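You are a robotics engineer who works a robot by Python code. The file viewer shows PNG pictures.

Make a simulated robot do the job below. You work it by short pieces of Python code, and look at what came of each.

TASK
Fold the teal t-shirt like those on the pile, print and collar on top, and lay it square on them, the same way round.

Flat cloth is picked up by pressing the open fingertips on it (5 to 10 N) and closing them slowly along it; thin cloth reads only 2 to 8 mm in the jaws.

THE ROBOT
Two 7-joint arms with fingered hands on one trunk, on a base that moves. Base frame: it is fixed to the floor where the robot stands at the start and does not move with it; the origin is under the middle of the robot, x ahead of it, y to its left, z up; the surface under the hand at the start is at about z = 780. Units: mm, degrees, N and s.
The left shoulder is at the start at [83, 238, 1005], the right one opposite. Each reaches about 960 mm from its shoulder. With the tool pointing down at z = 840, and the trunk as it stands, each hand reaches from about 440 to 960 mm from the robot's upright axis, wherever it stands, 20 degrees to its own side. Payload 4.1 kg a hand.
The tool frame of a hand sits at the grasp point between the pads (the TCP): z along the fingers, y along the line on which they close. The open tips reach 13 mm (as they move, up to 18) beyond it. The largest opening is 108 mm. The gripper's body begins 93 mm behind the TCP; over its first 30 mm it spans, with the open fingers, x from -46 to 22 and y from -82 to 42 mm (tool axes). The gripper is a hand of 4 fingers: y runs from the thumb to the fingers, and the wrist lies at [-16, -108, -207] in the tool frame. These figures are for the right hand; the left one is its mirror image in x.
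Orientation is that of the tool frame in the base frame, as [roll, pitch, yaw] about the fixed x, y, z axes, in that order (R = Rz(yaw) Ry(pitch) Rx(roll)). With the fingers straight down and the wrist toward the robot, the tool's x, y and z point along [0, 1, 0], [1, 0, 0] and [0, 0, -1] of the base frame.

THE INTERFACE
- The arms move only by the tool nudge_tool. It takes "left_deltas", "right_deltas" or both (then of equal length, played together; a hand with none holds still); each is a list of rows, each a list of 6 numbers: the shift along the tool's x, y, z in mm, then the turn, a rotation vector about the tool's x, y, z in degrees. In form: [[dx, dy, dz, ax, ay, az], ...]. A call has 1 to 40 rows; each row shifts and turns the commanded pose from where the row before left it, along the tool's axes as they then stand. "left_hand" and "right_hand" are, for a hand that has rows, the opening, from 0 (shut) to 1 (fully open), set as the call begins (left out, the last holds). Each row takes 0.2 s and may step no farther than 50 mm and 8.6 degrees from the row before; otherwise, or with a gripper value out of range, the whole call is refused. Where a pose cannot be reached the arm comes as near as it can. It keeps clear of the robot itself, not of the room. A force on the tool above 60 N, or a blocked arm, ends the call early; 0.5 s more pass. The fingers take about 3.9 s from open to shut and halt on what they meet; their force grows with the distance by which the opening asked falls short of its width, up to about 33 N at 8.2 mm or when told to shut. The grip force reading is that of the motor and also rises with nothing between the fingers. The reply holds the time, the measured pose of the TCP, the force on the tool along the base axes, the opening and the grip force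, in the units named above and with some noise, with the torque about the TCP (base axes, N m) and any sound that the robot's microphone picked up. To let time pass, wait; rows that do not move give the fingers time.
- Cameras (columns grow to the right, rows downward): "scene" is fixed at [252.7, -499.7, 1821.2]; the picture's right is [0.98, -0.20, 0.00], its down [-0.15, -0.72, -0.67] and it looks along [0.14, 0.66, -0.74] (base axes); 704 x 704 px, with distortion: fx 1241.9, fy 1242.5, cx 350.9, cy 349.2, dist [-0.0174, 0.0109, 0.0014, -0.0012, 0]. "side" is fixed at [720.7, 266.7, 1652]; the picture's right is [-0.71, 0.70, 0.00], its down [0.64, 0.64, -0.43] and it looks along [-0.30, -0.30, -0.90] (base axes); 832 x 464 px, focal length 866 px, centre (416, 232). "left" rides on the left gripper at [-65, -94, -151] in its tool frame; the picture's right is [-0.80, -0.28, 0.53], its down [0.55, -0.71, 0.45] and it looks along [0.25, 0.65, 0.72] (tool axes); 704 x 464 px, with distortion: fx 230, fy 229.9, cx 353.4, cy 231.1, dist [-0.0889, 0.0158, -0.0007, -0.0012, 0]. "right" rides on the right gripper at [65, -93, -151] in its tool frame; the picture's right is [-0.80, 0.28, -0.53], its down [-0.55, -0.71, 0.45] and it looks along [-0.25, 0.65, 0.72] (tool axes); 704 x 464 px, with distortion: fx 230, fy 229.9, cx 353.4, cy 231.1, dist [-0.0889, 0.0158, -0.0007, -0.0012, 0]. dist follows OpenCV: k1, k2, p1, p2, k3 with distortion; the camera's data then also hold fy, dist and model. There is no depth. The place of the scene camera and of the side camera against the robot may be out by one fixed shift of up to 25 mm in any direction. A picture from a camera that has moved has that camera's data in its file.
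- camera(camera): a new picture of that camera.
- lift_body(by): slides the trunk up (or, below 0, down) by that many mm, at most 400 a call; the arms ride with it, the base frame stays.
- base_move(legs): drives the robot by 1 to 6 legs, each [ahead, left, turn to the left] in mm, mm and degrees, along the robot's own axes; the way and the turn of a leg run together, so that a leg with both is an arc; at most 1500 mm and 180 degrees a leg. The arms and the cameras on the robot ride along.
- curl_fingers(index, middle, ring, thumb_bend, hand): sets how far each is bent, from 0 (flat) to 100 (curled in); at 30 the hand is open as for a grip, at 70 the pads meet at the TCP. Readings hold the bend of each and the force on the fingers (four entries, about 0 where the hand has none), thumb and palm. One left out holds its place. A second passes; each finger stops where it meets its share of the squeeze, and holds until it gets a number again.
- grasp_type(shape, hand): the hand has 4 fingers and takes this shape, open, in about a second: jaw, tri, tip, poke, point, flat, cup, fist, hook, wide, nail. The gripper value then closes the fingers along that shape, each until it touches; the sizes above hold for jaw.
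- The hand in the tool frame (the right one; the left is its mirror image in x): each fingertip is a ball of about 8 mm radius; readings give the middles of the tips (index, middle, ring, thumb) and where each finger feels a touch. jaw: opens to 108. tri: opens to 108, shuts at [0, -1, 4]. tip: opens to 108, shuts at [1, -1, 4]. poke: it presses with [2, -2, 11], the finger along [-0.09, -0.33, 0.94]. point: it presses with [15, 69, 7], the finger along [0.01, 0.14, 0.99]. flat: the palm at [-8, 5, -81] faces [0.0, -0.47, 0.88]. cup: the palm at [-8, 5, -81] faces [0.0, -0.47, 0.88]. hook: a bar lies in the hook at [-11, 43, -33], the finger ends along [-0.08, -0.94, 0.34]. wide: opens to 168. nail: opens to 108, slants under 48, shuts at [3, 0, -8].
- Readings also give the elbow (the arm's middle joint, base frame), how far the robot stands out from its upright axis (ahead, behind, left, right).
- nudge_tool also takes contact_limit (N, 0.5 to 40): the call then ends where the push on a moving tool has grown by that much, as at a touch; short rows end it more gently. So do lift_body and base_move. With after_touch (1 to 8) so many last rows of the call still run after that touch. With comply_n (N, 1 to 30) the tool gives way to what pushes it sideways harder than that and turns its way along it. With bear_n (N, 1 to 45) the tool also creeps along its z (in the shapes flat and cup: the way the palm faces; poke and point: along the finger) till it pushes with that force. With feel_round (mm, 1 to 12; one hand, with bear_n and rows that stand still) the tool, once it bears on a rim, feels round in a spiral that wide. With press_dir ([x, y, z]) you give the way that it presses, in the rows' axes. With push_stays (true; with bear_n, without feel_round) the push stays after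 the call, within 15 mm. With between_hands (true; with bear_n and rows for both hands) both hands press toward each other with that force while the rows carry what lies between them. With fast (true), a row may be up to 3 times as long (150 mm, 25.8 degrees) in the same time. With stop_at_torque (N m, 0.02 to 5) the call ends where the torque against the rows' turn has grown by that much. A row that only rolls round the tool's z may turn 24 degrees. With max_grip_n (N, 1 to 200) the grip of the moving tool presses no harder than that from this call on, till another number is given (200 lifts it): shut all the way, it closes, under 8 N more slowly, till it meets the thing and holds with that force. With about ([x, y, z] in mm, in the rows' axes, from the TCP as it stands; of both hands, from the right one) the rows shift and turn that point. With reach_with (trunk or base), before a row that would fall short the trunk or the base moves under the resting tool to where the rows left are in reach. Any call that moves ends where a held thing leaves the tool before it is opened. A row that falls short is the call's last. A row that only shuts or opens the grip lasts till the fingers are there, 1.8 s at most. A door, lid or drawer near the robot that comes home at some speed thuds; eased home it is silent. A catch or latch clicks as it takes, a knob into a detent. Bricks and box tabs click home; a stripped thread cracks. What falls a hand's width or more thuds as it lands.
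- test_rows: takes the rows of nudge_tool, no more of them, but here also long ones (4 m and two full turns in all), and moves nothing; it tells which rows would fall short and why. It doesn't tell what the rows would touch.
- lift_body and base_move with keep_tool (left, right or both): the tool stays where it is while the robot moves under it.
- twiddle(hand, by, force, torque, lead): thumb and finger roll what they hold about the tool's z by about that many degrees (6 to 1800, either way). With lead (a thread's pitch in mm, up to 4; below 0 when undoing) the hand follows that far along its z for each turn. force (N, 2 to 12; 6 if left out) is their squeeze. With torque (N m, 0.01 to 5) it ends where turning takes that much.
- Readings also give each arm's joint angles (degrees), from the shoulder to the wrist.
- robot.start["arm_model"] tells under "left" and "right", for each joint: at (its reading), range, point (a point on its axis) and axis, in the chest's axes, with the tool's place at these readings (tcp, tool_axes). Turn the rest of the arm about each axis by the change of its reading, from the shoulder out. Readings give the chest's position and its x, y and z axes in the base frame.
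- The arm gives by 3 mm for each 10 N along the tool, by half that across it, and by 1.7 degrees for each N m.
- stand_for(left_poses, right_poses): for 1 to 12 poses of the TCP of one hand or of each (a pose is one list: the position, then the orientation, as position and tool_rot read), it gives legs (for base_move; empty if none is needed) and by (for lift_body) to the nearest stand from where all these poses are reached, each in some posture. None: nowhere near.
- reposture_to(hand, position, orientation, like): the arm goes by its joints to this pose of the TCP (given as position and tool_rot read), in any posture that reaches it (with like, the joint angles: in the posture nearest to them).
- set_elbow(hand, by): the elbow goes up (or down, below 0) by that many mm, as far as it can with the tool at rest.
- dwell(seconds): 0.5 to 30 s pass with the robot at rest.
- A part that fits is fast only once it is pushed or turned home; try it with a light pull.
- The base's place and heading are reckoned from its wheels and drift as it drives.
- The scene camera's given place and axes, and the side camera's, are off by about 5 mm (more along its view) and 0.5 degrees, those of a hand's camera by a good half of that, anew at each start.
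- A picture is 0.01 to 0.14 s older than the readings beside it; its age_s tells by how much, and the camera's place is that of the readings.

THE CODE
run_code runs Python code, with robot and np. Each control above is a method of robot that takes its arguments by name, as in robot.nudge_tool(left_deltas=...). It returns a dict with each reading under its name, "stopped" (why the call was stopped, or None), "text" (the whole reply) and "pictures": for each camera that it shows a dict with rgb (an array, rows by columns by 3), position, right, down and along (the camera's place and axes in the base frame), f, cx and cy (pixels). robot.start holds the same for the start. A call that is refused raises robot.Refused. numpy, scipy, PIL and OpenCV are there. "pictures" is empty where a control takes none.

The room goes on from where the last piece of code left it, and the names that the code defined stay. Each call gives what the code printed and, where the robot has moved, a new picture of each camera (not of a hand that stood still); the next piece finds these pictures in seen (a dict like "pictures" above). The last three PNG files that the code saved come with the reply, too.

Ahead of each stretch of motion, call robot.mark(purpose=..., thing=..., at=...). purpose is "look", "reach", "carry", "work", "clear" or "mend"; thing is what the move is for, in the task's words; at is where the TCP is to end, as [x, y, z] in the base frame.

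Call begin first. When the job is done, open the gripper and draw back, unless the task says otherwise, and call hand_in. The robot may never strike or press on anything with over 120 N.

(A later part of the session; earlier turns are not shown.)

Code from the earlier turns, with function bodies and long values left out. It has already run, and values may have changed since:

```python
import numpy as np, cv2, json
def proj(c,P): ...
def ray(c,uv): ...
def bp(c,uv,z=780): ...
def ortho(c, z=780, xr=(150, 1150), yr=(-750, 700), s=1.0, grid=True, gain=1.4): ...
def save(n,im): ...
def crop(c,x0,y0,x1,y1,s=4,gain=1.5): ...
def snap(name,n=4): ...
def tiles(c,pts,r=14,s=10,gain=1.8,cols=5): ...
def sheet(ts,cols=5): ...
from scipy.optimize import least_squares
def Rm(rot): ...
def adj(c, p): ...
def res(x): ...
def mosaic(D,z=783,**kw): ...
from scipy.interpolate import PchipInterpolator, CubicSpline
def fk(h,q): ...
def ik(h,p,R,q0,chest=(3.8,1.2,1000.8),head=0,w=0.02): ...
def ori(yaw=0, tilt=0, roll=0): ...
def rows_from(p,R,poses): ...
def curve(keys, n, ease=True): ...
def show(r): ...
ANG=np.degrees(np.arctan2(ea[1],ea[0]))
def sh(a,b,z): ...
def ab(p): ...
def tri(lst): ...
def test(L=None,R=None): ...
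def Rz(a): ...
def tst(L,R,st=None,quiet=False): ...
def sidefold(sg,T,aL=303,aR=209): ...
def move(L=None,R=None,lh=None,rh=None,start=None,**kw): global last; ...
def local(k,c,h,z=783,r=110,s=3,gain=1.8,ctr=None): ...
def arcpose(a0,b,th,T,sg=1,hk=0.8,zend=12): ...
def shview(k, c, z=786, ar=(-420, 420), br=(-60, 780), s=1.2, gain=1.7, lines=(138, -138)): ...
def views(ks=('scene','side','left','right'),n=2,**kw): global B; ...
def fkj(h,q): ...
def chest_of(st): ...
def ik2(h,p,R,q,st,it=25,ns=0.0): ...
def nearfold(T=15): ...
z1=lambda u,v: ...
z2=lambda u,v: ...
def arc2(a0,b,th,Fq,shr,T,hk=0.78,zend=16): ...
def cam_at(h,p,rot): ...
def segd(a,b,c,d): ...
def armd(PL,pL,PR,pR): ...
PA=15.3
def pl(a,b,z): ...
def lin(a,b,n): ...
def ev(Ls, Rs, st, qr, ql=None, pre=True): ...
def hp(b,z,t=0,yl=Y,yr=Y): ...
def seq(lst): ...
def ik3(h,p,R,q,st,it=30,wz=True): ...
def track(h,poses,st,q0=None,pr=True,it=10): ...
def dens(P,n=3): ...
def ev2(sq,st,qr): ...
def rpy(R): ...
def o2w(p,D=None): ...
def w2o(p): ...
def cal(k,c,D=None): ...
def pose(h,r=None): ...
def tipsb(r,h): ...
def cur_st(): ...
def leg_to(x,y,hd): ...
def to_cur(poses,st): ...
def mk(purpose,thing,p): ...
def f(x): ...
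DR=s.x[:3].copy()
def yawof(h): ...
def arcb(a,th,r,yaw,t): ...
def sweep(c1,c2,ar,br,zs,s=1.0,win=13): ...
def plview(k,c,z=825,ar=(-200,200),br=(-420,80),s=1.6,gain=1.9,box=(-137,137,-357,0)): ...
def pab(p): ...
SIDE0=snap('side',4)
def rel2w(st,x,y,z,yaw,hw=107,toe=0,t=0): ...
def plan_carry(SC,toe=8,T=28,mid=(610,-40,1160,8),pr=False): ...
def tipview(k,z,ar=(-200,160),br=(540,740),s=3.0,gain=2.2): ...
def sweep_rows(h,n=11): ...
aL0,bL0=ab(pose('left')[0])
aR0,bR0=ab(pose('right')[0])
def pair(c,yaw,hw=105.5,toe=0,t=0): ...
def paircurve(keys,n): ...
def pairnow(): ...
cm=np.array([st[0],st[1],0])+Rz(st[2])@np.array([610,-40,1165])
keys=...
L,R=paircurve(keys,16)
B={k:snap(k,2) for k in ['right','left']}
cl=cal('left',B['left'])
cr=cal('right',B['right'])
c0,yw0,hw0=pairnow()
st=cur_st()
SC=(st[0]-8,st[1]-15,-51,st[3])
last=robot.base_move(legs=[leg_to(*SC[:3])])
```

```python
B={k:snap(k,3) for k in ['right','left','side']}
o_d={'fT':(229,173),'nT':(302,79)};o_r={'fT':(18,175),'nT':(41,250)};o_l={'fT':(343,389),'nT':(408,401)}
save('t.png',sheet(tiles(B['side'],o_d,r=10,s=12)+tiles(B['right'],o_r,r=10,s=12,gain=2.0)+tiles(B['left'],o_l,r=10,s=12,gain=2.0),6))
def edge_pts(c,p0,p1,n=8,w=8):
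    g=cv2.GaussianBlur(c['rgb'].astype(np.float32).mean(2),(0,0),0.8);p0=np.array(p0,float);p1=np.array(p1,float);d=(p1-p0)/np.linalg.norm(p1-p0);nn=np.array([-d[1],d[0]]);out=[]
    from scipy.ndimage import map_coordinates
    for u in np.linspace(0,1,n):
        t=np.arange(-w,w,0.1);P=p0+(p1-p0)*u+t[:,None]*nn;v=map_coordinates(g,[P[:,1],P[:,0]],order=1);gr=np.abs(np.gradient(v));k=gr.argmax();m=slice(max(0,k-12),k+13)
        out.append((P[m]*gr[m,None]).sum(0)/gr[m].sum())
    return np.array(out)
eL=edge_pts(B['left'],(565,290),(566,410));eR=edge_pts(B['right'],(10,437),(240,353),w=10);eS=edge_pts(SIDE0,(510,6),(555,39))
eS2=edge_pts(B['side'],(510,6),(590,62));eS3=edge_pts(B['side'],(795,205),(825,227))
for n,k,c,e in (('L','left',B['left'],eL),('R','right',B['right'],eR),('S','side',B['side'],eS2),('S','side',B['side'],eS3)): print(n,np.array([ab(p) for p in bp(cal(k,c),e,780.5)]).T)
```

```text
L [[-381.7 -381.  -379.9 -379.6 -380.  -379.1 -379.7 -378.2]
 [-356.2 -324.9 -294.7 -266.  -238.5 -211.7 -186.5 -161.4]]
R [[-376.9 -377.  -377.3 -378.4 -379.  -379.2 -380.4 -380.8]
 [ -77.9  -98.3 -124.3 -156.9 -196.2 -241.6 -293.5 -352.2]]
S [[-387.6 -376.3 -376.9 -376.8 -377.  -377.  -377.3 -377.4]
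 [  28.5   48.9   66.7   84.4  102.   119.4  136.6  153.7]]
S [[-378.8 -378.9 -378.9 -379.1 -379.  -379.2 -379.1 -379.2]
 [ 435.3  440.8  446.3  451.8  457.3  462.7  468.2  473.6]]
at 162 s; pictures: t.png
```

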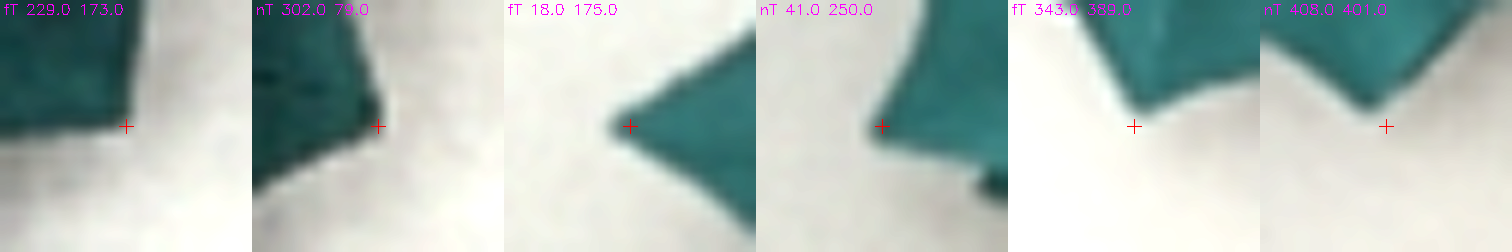

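```python
o_d={'fT':(230.6,150.6),'nT':(300.6,54)};o_r={'fT':(16.3,175),'nT':(39.6,251)};o_l={'fT':(343.7,388.6),'nT':(406.7,400)}
cd=cal('side',B['side'])
def f(x):
    r=list((x[:3]-DR)/np.array([12,12,1.0]));P={'fT':x[3:6],'nT':x[6:9]}
    for n in P: r+=list((proj(cd,P[n])-o_d[n])/1.5)
    for k,o,e in (('right',o_r,eR),('left',o_l,eL)):
        c=cal(k,B[k],x[:3])
        for n in o: r+=list((proj(c,P[n])-o[n])/0.8)
        r+=[(ab(p)[0]+378)/3 for p in bp(c,e,780.5)]
    return np.array(r)
s=least_squares(f,np.r_[DR,pl(74,5,822),pl(-74,5,822)]);print(s.x[:3].round(2),DR,s.cost,pab(s.x[3:6]),s.x[5],pab(s.x[6:9]),s.x[8]);print(f(s.x))
DR=s.x[:3].copy()
save('v.png',np.hstack([plview('left',B['left']),plview('right',B['right'])]))
c0,yw0,hw0=pairnow();print(pab(c0),c0,yw0,hw0,cur_st())
cl=cal('left',B['left']);cr=cal('right',B['right'])
save('c1.png',np.hstack([crop(B['right'],40,30,420,400,2.5,2.4),crop(B['left'],290,0,670,370,2.5,2.4)]))
```

```text
[ 1.4 10.5  0.5] [ 9.5 -4.4 -0.3] 2.921673307347949 [73.   6.3] 820.9208920872417 [-72.1   3.2] 820.0967328790305
[-0.7  1.2  0.8 -0.9 -0.   0.9 -0.1 -0.4  0.7  0.4 -0.1  0.1  0.2  0.2 -0.  -0.1  0.1 -0.   0.1 -0.  -0.2 -0.6  0.1 -0.2 -0.1  0.1  0.1 -0.2 -0.  -0.3  0.1]
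[-245.4 -185.3] [ 275.2 -471.5 1165.4] -43.60167979476904 105.54876834904321 (np.float64(-67.73802122825713), np.float64(31.63480932152231), np.float64(-51.603749855451014), 243.60000000000014)
at 162 s; pictures: v.png, c1.png
```

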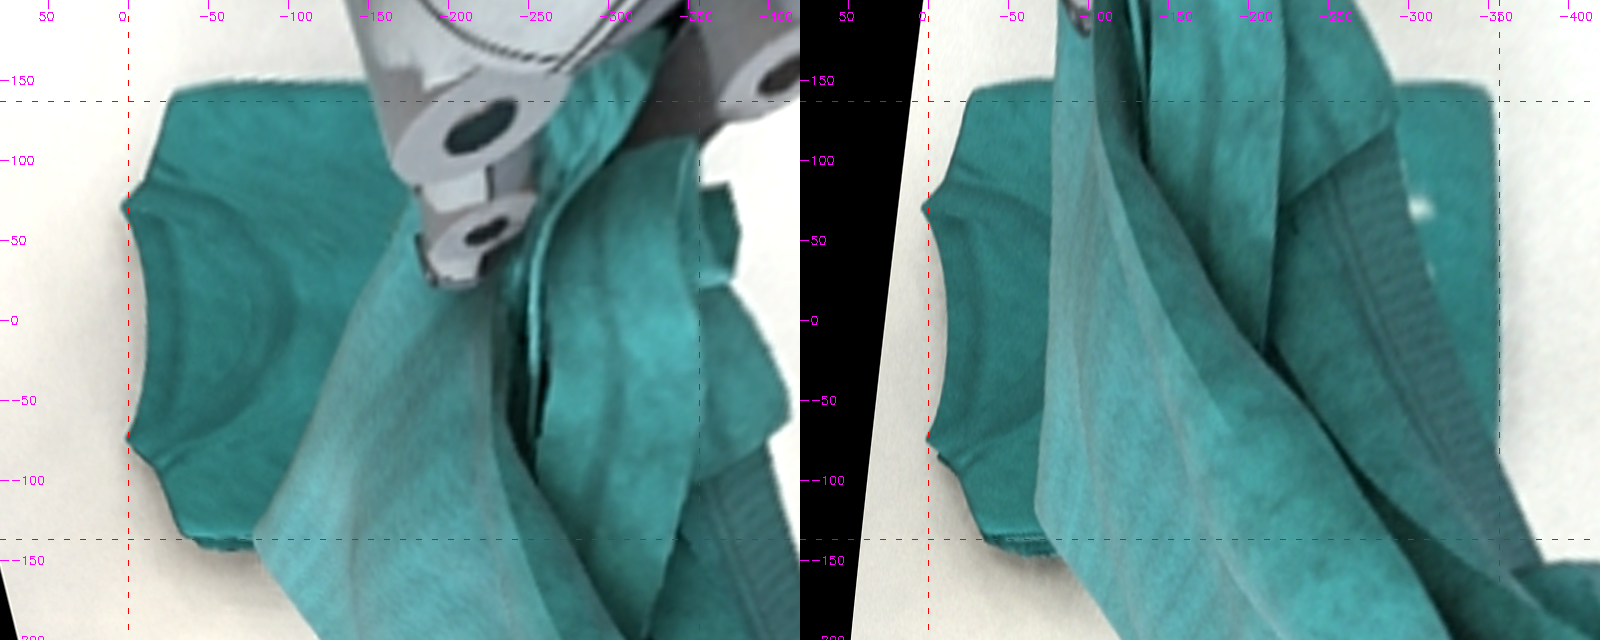

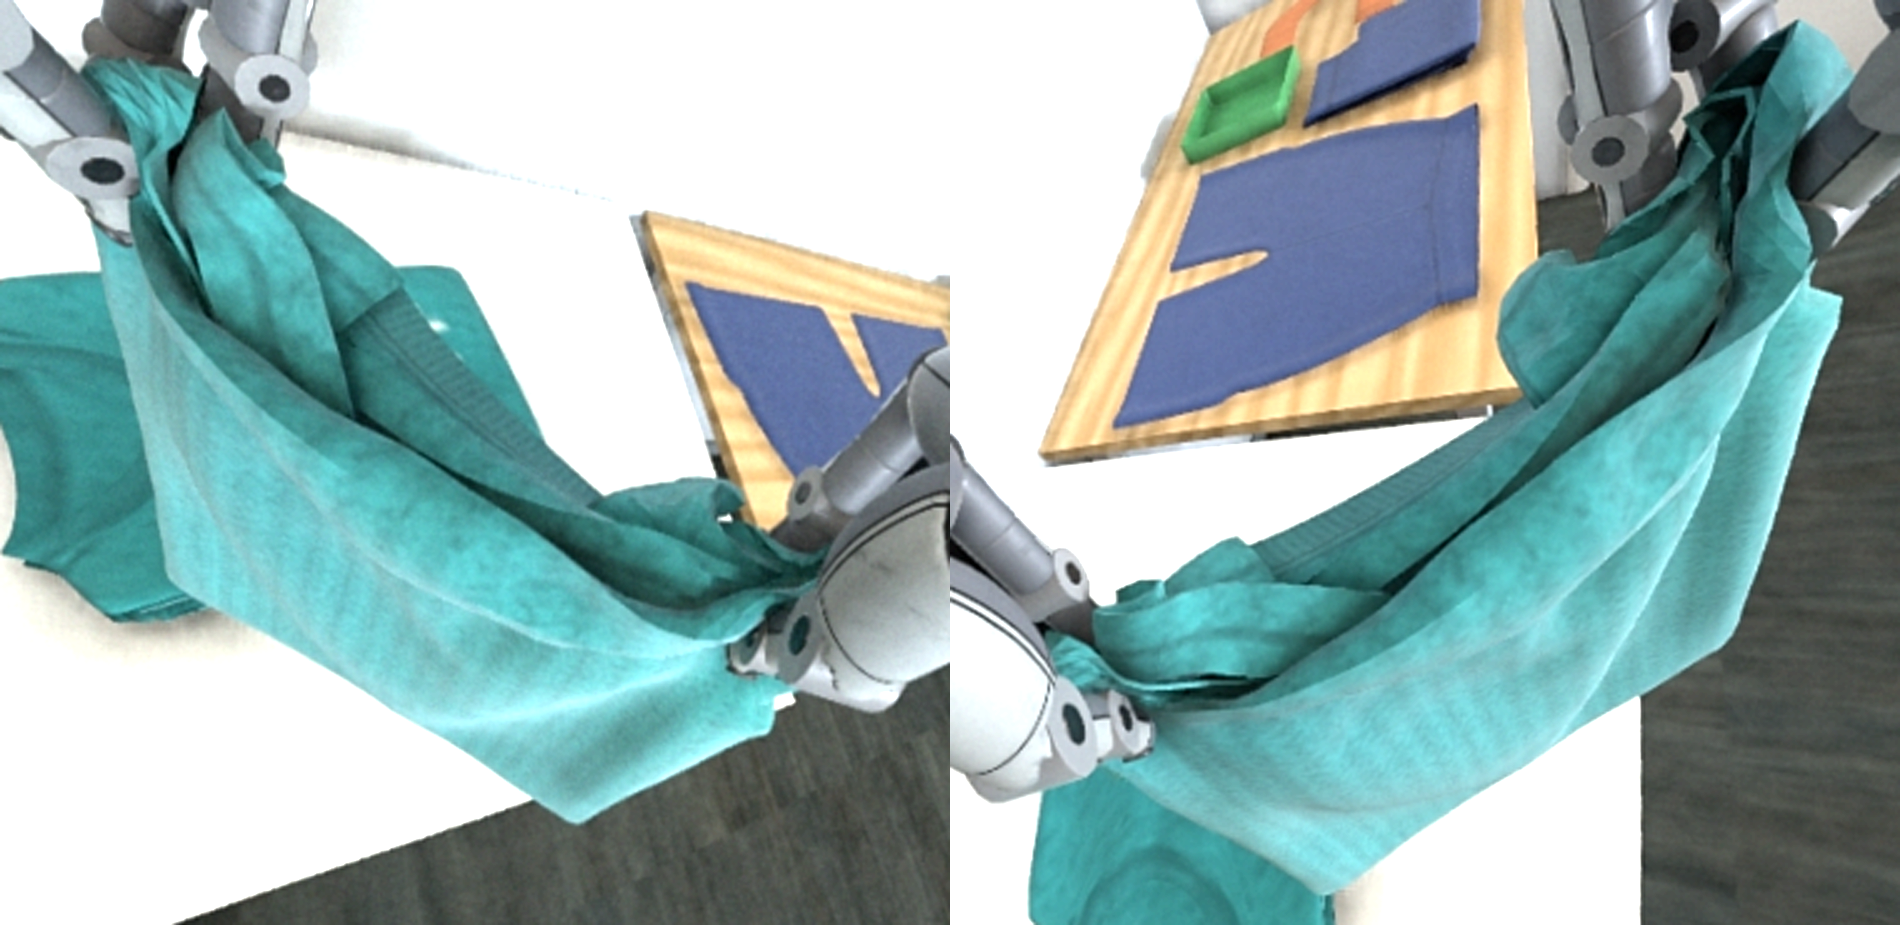

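```python
YP=PA-90+1.5
c0,yw0,hw0=pairnow()
keys=[[*c0,yw0,105.5,4,0],[*pl(-110,-300,1160),yw0-17,105.5,6,12],[*pl(2,-368,1138),YP,105.5,7,24]]
L,R=paircurve(keys,18)
keys2=[keys[-1],[*pl(2,-350,1098),YP,105.5,7,25],[*pl(2,-215,1020),YP,105.5,7,27],[*pl(2,-88,872),YP,105.5,7,28]]
L2,R2=paircurve(keys2,12)
t=tst(L+L2,R+R2)
a=track('left',(L+L2)[1::2],cur_st(),pr=False);b=track('right',(R+R2)[1::2],cur_st(),pr=False);print([round(x[3]) for x in a],[round(x[3]) for x in b],a[8][0],a[8][2][3])
if 'every' in t:
    mk('carry','folded teal t-shirt to the pile',L2[-1][0])
    move(L,R)
```

```text
None every row is in reach
[19, 23, 29, 36, 44, 53, 60, 60, 63, 61, 59, 46, 41, 40, 42] [20, 23, 28, 34, 38, 37, 36, 36, 36, 35, 29, 20, 17, 14, 12] [ 86.6  50.5 -84.1  67.5  89.3 -22.6  12.5] [ 524.4  -48.4 1304.5]
stopped: None t 166.7
left [655.3, -564.4, 1138.1] [156.2, 0.0, 9.3] F [-0.6, -0.6, -0.4] w 0.0 gf 33.0 ff [0.0, 0.0, 0.0, 0.1, 0.0, 0.1] 
   tips [[-9.9, 5.1, 4.5], [8.6, 4.7, 7.2], [28.3, 0.9, -0.3], [-0.3, -12.3, 4.2]] q [87.3, 51.3, -84.6, 68.6, 88.3, -22.7, 13.8] elb [518.0, -54.0, 1308.0]
right [452.7, -623.9, 1137.2] [155.9, 0.2, 23.2] F [0.5, 3.3, 0.1] w 0.0 gf 33.1 ff [0.1, 0.0, 0.1, 0.0, 0.0, 0.0] 
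   tips [[10.2, 4.6, 5.7], [-6.8, 7.2, 7.2], [-27.7, -0.4, -0.1], [-0.4, -13.3, 4.6]] q [92.7, 25.2, -86.5, 78.1, 35.0, -79.5, 97.8] elb [22.0, -500.0, 1293.0]
base [-70.7, 25.6, -52.1] chest [-67.4, 22.2, 1244.8]
at 167 s; pictures: scene, right, left, side
```

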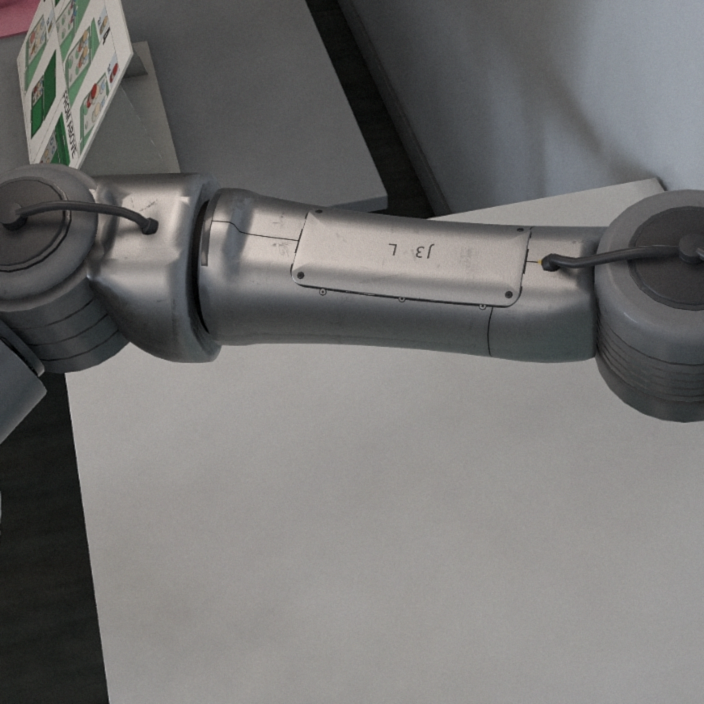

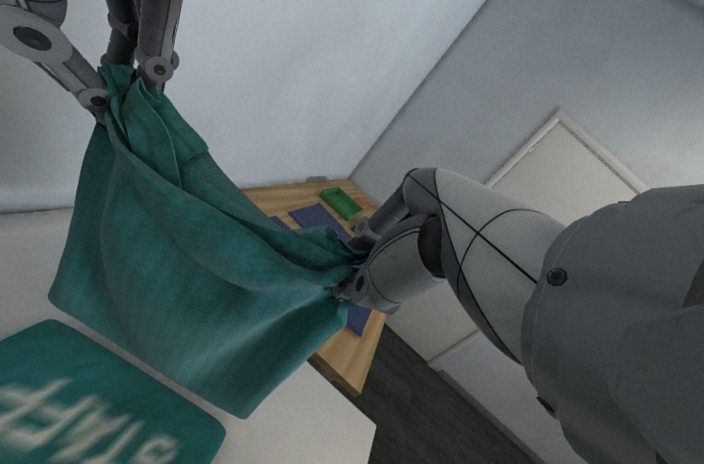

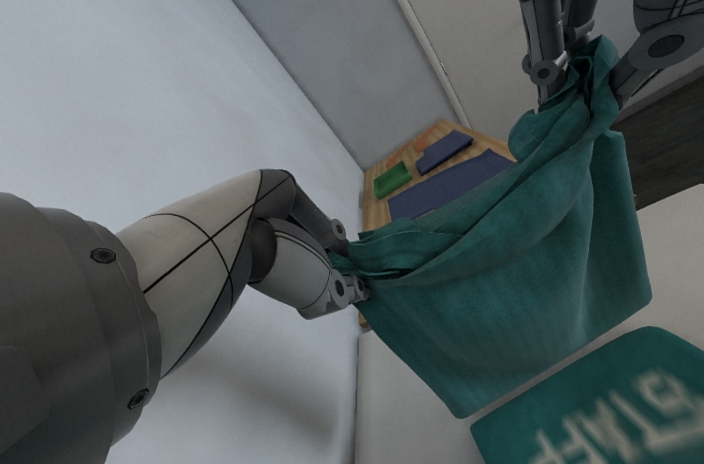

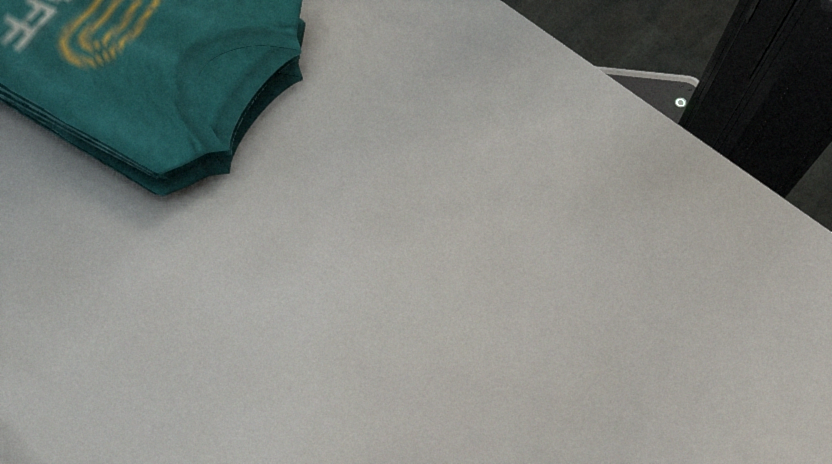

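```python
import time
for i in range(3):
    B={k:snap(k,1) for k in ['right','left']};cl=cal('left',B['left']);cr=cal('right',B['right'])
    def corner(c,uv,d,r=14):
        im=c['rgb'].astype(float);m=(im[...,1]-im[...,0])>14;m=cv2.medianBlur(m.astype(np.uint8),3)
        u,v=int(uv[0]),int(uv[1]);n,lab=cv2.connectedComponents(m[v-r:v+r,u-r:u+r]);k=np.bincount(lab[lab>0]).argmax()
        ys,xs=np.nonzero(lab==k);s=xs*d[0]+ys*d[1];w=s>s.max()-1.2;return np.array([xs[w].mean()+u-r,ys[w].mean()+v-r])
    for n,a,da,b,db in [('packet L',(460,415),(0,1),(50,298),(-0.9,0.4)),('packet R',(650,300),(0.9,0.45),(244,415),(0,1)),('pile L',(473,428),(-1,0),(50,322),(0,-1)),('pile R',(650,328),(0,-1),(222,430),(1,0))]:
        ua=corner(B['left'],a,da,10);ub=corner(B['right'],b,db,10);P,e=tri([(cl,ua),(cr,ub)]);print(n,pab(P),P[2].round(1),ua,ub,e)
    time.sleep(0.4)
```

```text
packet L [ 130.  -343.9] 889.1 [460.3 416.3] [ 50.1 298.7] [array([0.4, 0.7]), array([ 0.9, -0.6])]
packet R [-130.5 -351.2] 884.2 [648.9 299.9] [242.7 417.4] [array([1. , 0.7]), array([ 0.4, -0.7])]
pile L [ 137.5 -348.7] 826.7 [470.7 428.8] [ 50.5 319.6] [array([-0.1, -0.2]), array([-0.3,  0.2])]
pile R [-128.8 -347.2] 828.2 [650.9 326.9] [224.4 432.8] [array([2. , 1.3]), array([ 0.9, -1.5])]
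packet L [ 129.3 -342.7] 893.0 [460.3 416.4] [ 49.6 297.6] [array([0.2, 0.5]), array([ 0.6, -0.4])]
packet R [-131.4 -352. ] 882.5 [648.9 299.9] [243.2 417.4] [array([0.9, 0.6]), array([ 0.4, -0.6])]
pile L [ 137.6 -348.7] 826.7 [470.6 428.8] [ 50.3 319.7] [array([-0.1, -0.1]), array([-0.2,  0.2])]
pile R [-129.  -347.8] 826.8 [650.2 326.8] [224.4 432.8] [array([2.1, 1.5]), array([ 0.9, -1.6])]
packet L [ 129.1 -342.9] 891.9 [460.6 416.4] [ 49.9 298.1] [array([0.3, 0.5]), array([ 0.7, -0.4])]
packet R [-130.2 -351. ] 885.1 [648.6 299.6] [242.5 417.4] [array([1.2, 0.8]), array([ 0.5, -0.9])]
pile L [ 137.7 -348.5] 826.7 [470.6 429. ] [ 50.2 319.7] [array([-0.1, -0.2]), array([-0.3,  0.2])]
pile R [-128.8 -347.2] 828.2 [650.9 326.9] [224.4 432.8] [array([2. , 1.3]), array([ 0.9, -1.5])]
at 168 s; pictures: none, as the robot has not moved
```

```python
c0,yw0,hw0=pairnow();print(pab(c0),c0[2],yw0)
keys=[[*c0,yw0,105.5,7,24],[*pl(5,-363,1098),YP,105.5,7,24],[*pl(5,-345,1076),YP,105.5,7,25],[*pl(5,-290,1040),YP,105.5,7,26],[*pl(4,-215,984),YP,105.5,7,27]]
L,R=paircurve(keys,14)
if 'every' in tst(L,R): move(L,R)
B={k:snap(k,2) for k in ['right','left','side']}
save('v.png',sheet([plview(k,B[k],z=835) for k in ['side','left','right']],2))
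```

```text
[   2.2 -368.3] 1137.6499999999996 -73.13717867037678
None every row is in reach
stopped: None t 171.6
left [617.8, -416.0, 983.5] [152.6, 0.1, 9.3] F [-1.3, -2.3, -0.7] w 0.0 gf 33.1 ff [0.0, 0.0, 0.0, 0.1, 0.0, 0.0] 
   tips [[-10.5, 5.8, 5.1], [8.6, 4.7, 7.2], [28.3, 0.9, -0.3], [-0.3, -12.3, 4.2]] q [48.9, 64.1, -62.8, 96.1, 32.5, -16.9, 47.4] elb [541.0, 112.0, 1163.0]
right [415.8, -474.9, 984.7] [153.2, 0.3, 23.6] F [0.3, 3.4, 0.6] w 0.0 gf 32.8 ff [0.1, 0.1, 0.1, 0.1, 0.0, 0.1] 
   tips [[10.2, 4.6, 5.7], [-7.3, 6.6, 8.5], [-27.7, -0.4, -0.1], [-0.4, -13.3, 4.6]] q [81.2, 17.3, -94.6, 94.6, 20.6, -97.3, 117.6] elb [39.0, -480.0, 1195.0]
base [-70.7, 25.6, -52.1] chest [-67.4, 23.8, 1245.1]
at 173 s; pictures: scene, right, left, side, v.png
```

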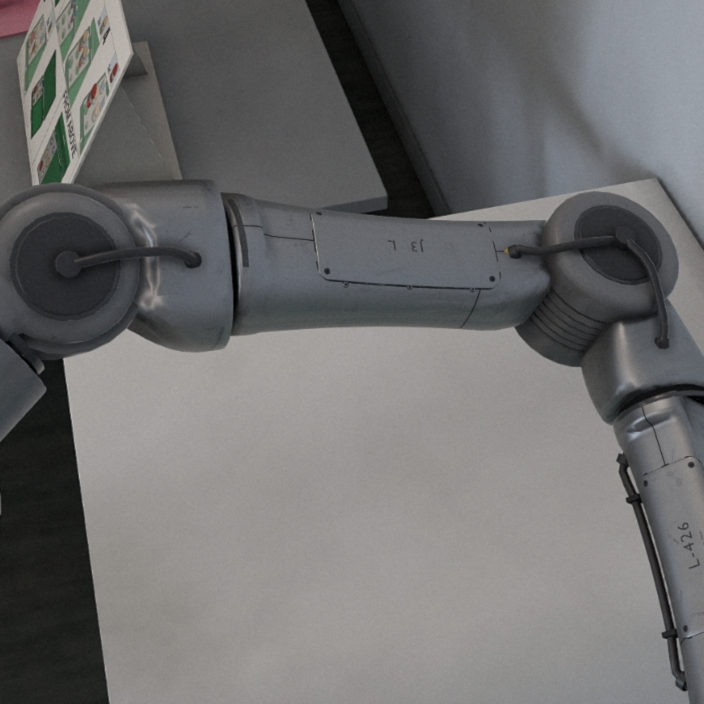

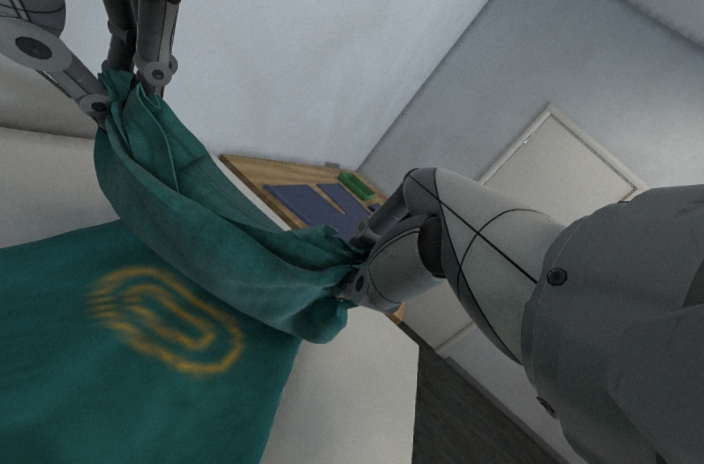

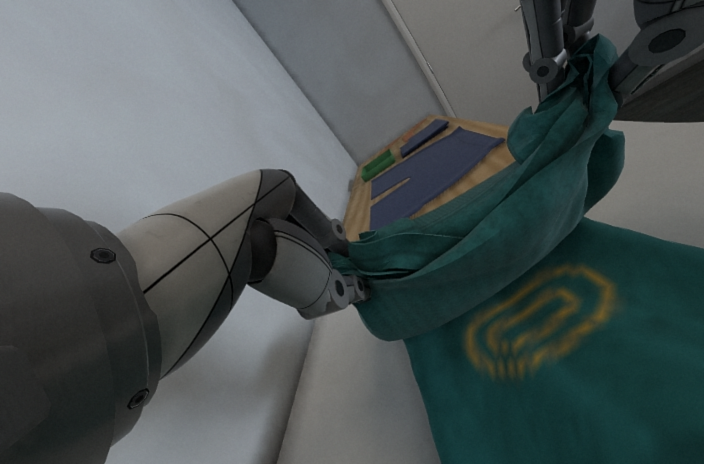

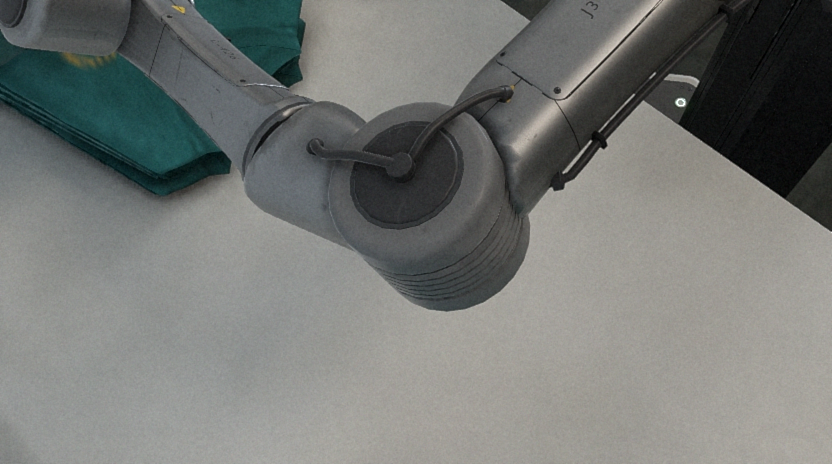

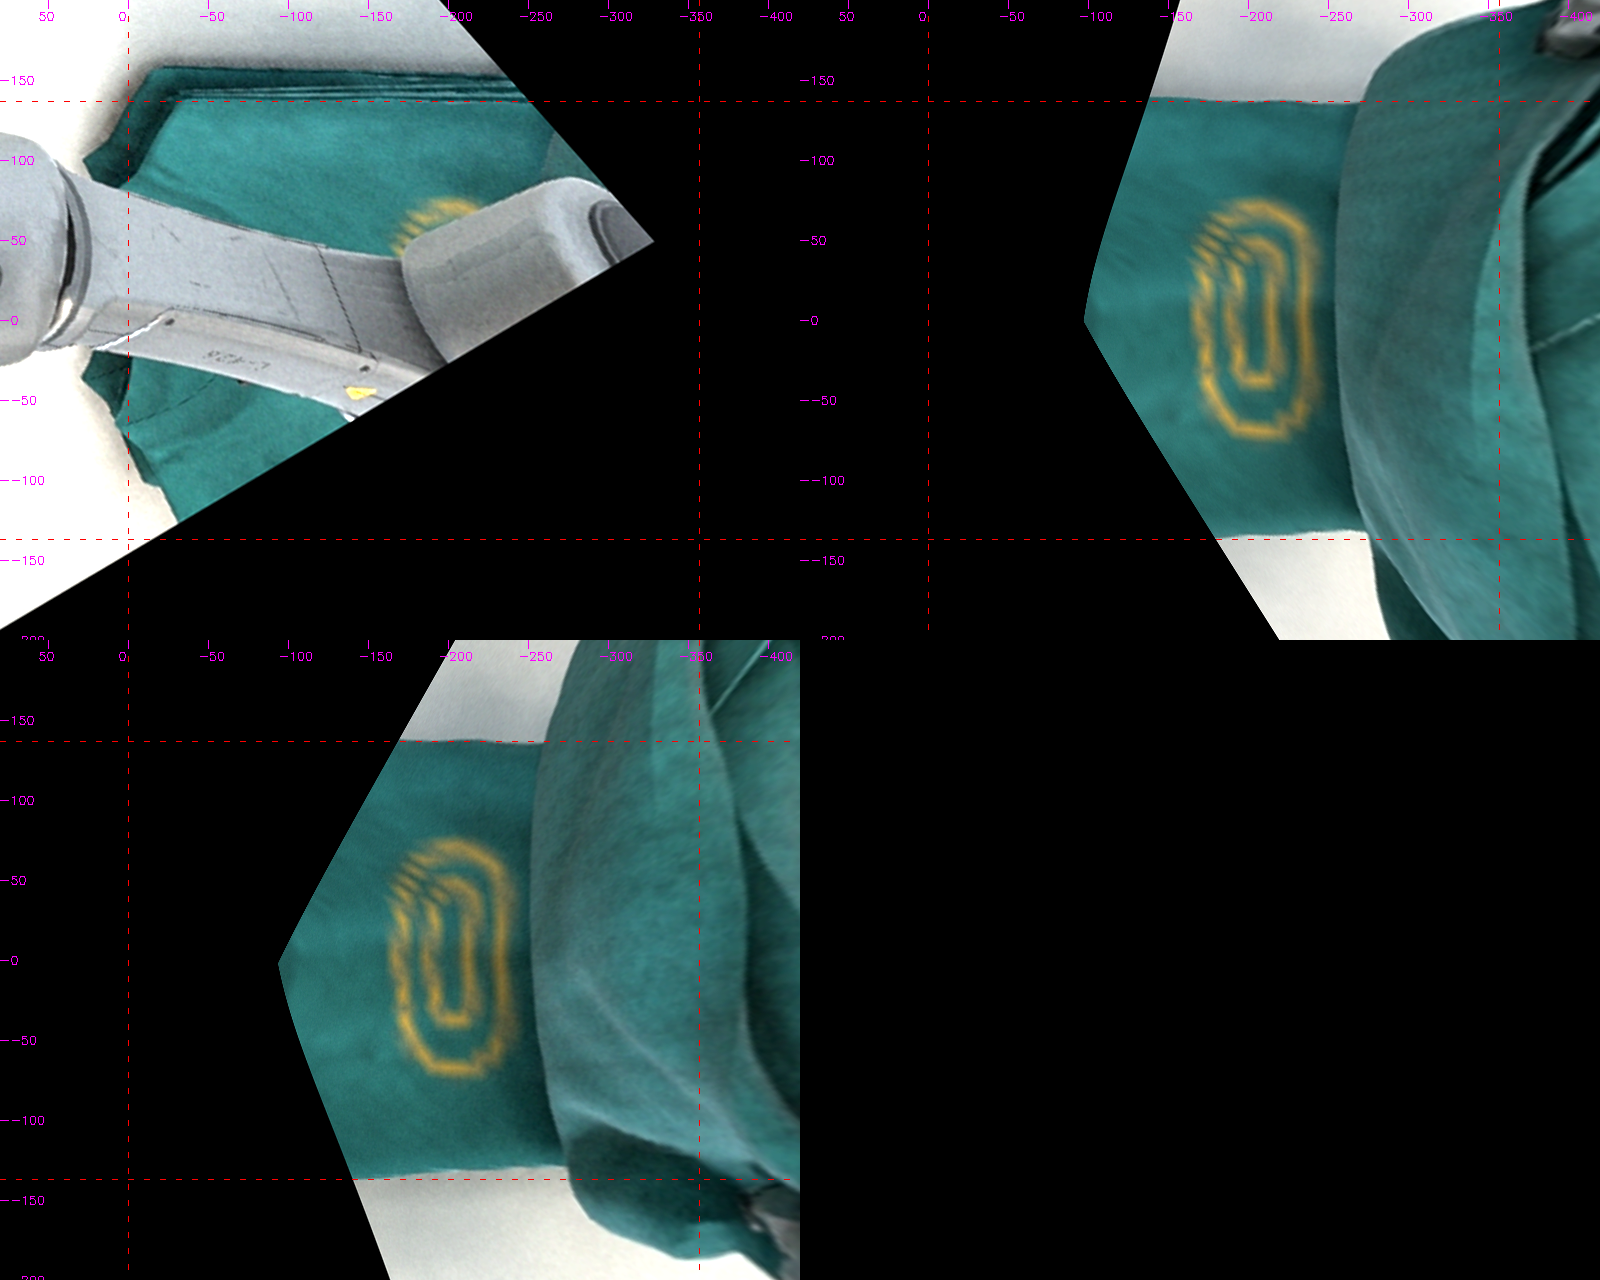

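```python
import inspect
show(last)
```

```text
stopped: None t 171.6
left [617.8, -416.0, 983.5] [152.6, 0.1, 9.3] F [-1.3, -2.3, -0.7] w 0.0 gf 33.1 ff [0.0, 0.0, 0.0, 0.1, 0.0, 0.0] 
   tips [[-10.5, 5.8, 5.1], [8.6, 4.7, 7.2], [28.3, 0.9, -0.3], [-0.3, -12.3, 4.2]] q [48.9, 64.1, -62.8, 96.1, 32.5, -16.9, 47.4] elb [541.0, 112.0, 1163.0]
right [415.8, -474.9, 984.7] [153.2, 0.3, 23.6] F [0.3, 3.4, 0.6] w 0.0 gf 32.8 ff [0.1, 0.1, 0.1, 0.1, 0.0, 0.1] 
   tips [[10.2, 4.6, 5.7], [-7.3, 6.6, 8.5], [-27.7, -0.4, -0.1], [-0.4, -13.3, 4.6]] q [81.2, 17.3, -94.6, 94.6, 20.6, -97.3, 117.6] elb [39.0, -480.0, 1195.0]
base [-70.7, 25.6, -52.1] chest [-67.4, 23.8, 1245.1]
at 173 s; pictures: none, as the robot has not moved
```

```python
C={k:snap(k,4) for k in ('scene','side','left','right')}
save('a.png',np.clip(C['side']['rgb']*1.6,0,255).astype(np.uint8))
save('b.png',np.vstack([np.clip(C[k]['rgb']*1.6,0,255).astype(np.uint8) for k in ('left','right')]))
save('c.png',np.clip(C['scene']['rgb']*1.4,0,255).astype(np.uint8))
for h in ('left','right'):
    print(h,pab(pose(h)[0]),pose(h)[0],yawof(h))
print(pairnow(),YP)
```

```text
left [ 109.4 -212.4] [ 624.6 -404.   983.5] -80.15191481932817
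right [-100.9 -217.7] [ 423.1 -464.6  984.7] -65.75220999681153
(array([ 523.8, -434.3,  984.1]), np.float64(-73.2479019921405), np.float64(105.20600030416514)) -73.2
at 173 s; pictures: a.png, b.png, c.png
```

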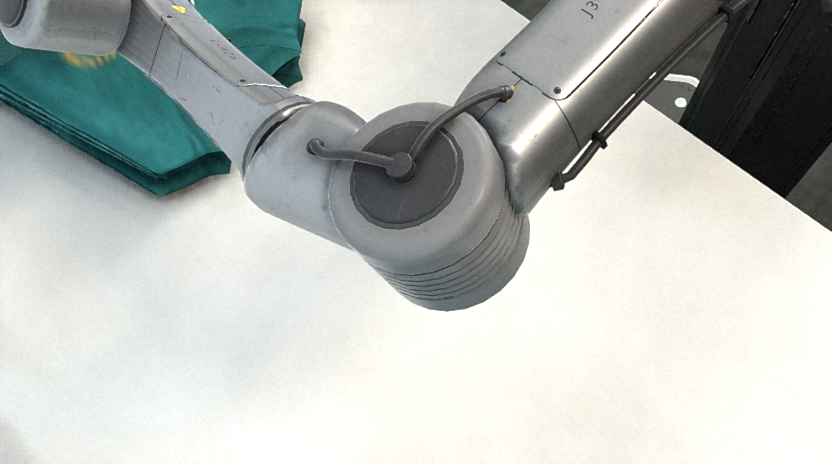

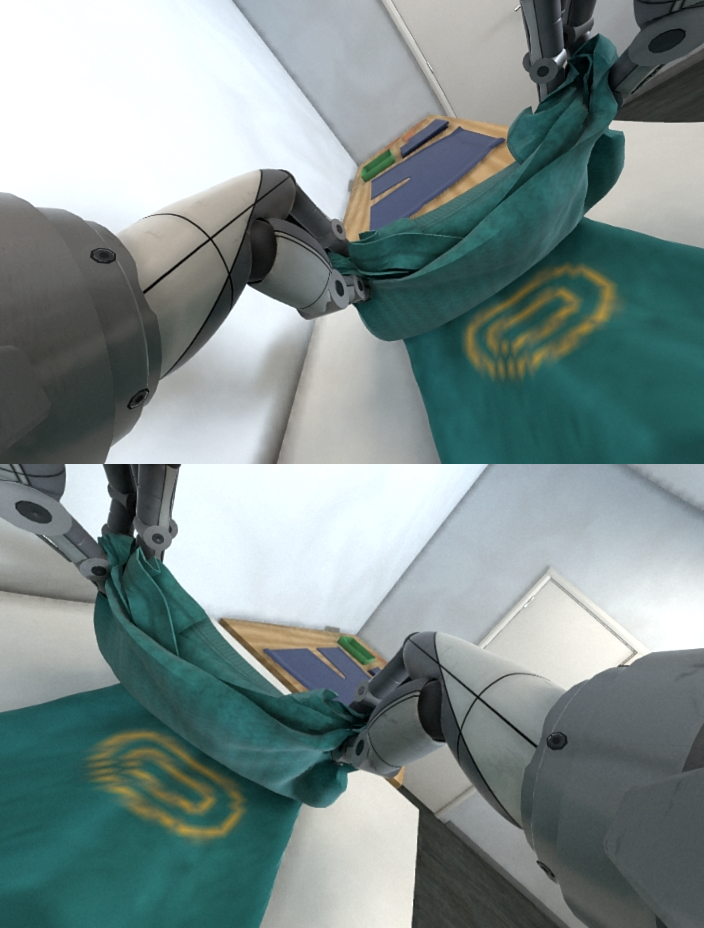

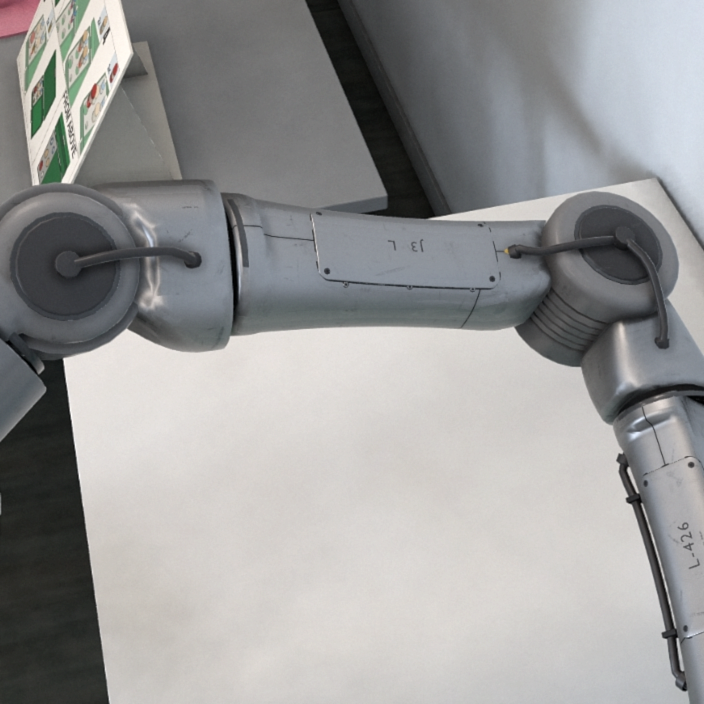

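```python
c0,yw0,hw0=pairnow()
keys=[[*c0,yw0,hw0,7,27],[*pl(4,-152,930),YP,105.5,7,28],[*pl(3.5,-115,893),YP,105.5,7,28],[*pl(3,-95,872),YP,105.5,7,28]]
L,R=paircurve(keys,14)
print(tst(L,R))
_=track('left',L[-1:],cur_st());_=track('right',R[3::5],cur_st())
for h,P in (('left',L),('right',R)):
    p,Rr=P[-1]
    T=p+np.array(last[h+'_fingertips'])@Rr.T
    print(h,[ (pab(t).round(),round(t[2])) for t in T])
```

```text
None every row is in reach
every row is in reach
   l [ 592. -288.  872.] [ 20.  63. -46. 101.  14. -11.  48.] err 0 mg 43 elb [ 494.  227. 1074.]
   r [ 416. -438.  961.] [  83.   15. -101.   96.   23.  -99.  126.] err 0 mg 16 elb [  66. -464. 1203.]
   r [ 400. -383.  908.] [  84.    8. -110.   97.   27. -102.  137.] err 0 mg 13 elb [  95. -431. 1193.]
   r [ 390. -349.  872.] [  83.    3. -114.   96.   28. -103.  142.] err 0 mg 12 elb [ 109. -407. 1174.]
left [(array([ 97., -99.]), 870), (array([ 116., -101.]), 868), (array([137., -96.]), 873), (array([109., -83.]), 863)]
right [(array([ -91., -103.]), 869), (array([-108., -109.]), 868), (array([-130., -101.]), 872), (array([-104.,  -88.]), 862)]
at 173 s; pictures: scene, side
```

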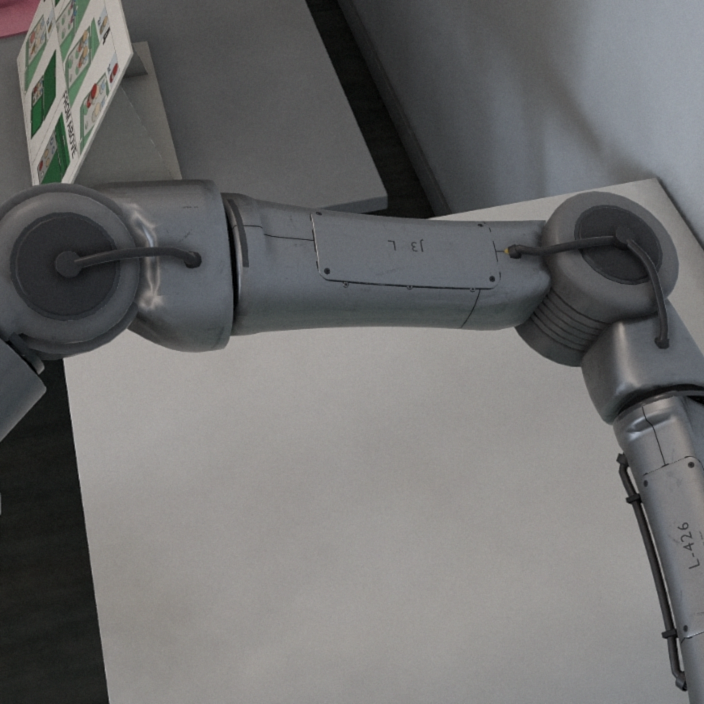

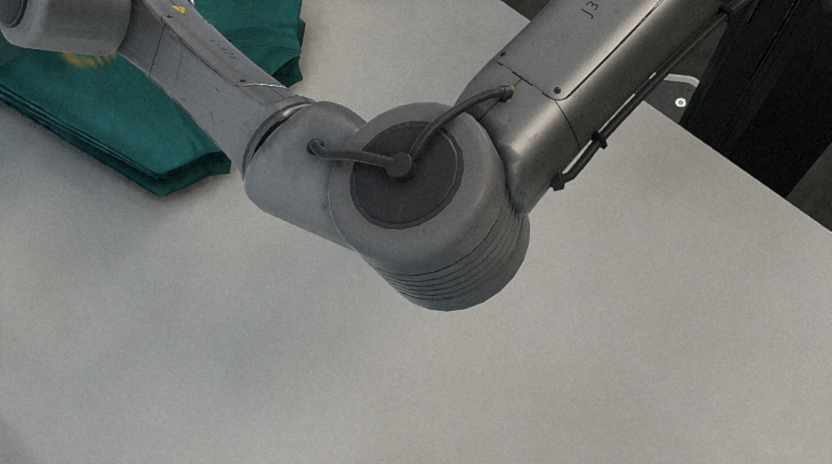

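```python
mk('carry','teal t-shirt',L[-1][0])
r=move(L,R)
C={k:snap(k,4) for k in ('side','left','right')}
save('a.png',np.vstack([np.clip(C[k]['rgb']*1.6,0,255).astype(np.uint8) for k in ('left','right')]))
save('b.png',np.hstack([plview(k,C[k],z=838,s=1.3) for k in ('left','right')]))
for h in ('left','right'):
    print(h,pab(pose(h)[0]),pose(h)[0],yawof(h))
```

```text
stopped: None t 176.3
left [585.9, -300.7, 872.7] [152.0, 0.0, 9.4] F [-0.5, -1.4, 2.6] w 0.0 gf 32.5 ff [0.1, 0.1, 0.1, 0.1, 0.0, 0.0] 
   tips [[-10.5, 5.8, 5.1], [8.6, 4.7, 7.2], [28.3, 0.9, -0.3], [-0.3, -13.1, 3.9]] q [19.8, 62.9, -45.9, 102.0, 14.6, -11.7, 47.8] elb [491.0, 218.0, 1075.0]
right [384.7, -359.2, 872.4] [151.9, -0.4, 23.2] F [1.4, 0.8, 4.0] w 0.0 gf 32.9 ff [0.1, 0.0, 0.0, 0.1, 0.0, 0.0] 
   tips [[10.2, 4.6, 5.7], [-9.2, 7.1, 7.2], [-27.7, -0.4, -0.1], [-0.4, -13.3, 4.6]] q [71.0, 5.0, -103.4, 93.0, 13.2, -107.6, 128.6] elb [63.0, -419.0, 1106.0]
base [-70.7, 25.6, -52.1] chest [-67.9, 25.0, 1244.7]
left [108.  -92.8] [ 591.7 -289.   872.7] -80.10374985545101
right [-101.5  -97.9] [ 391.  -349.2  872.4] -66.51732724060683
at 177 s; pictures: scene, right, left, side, a.png, b.png
```

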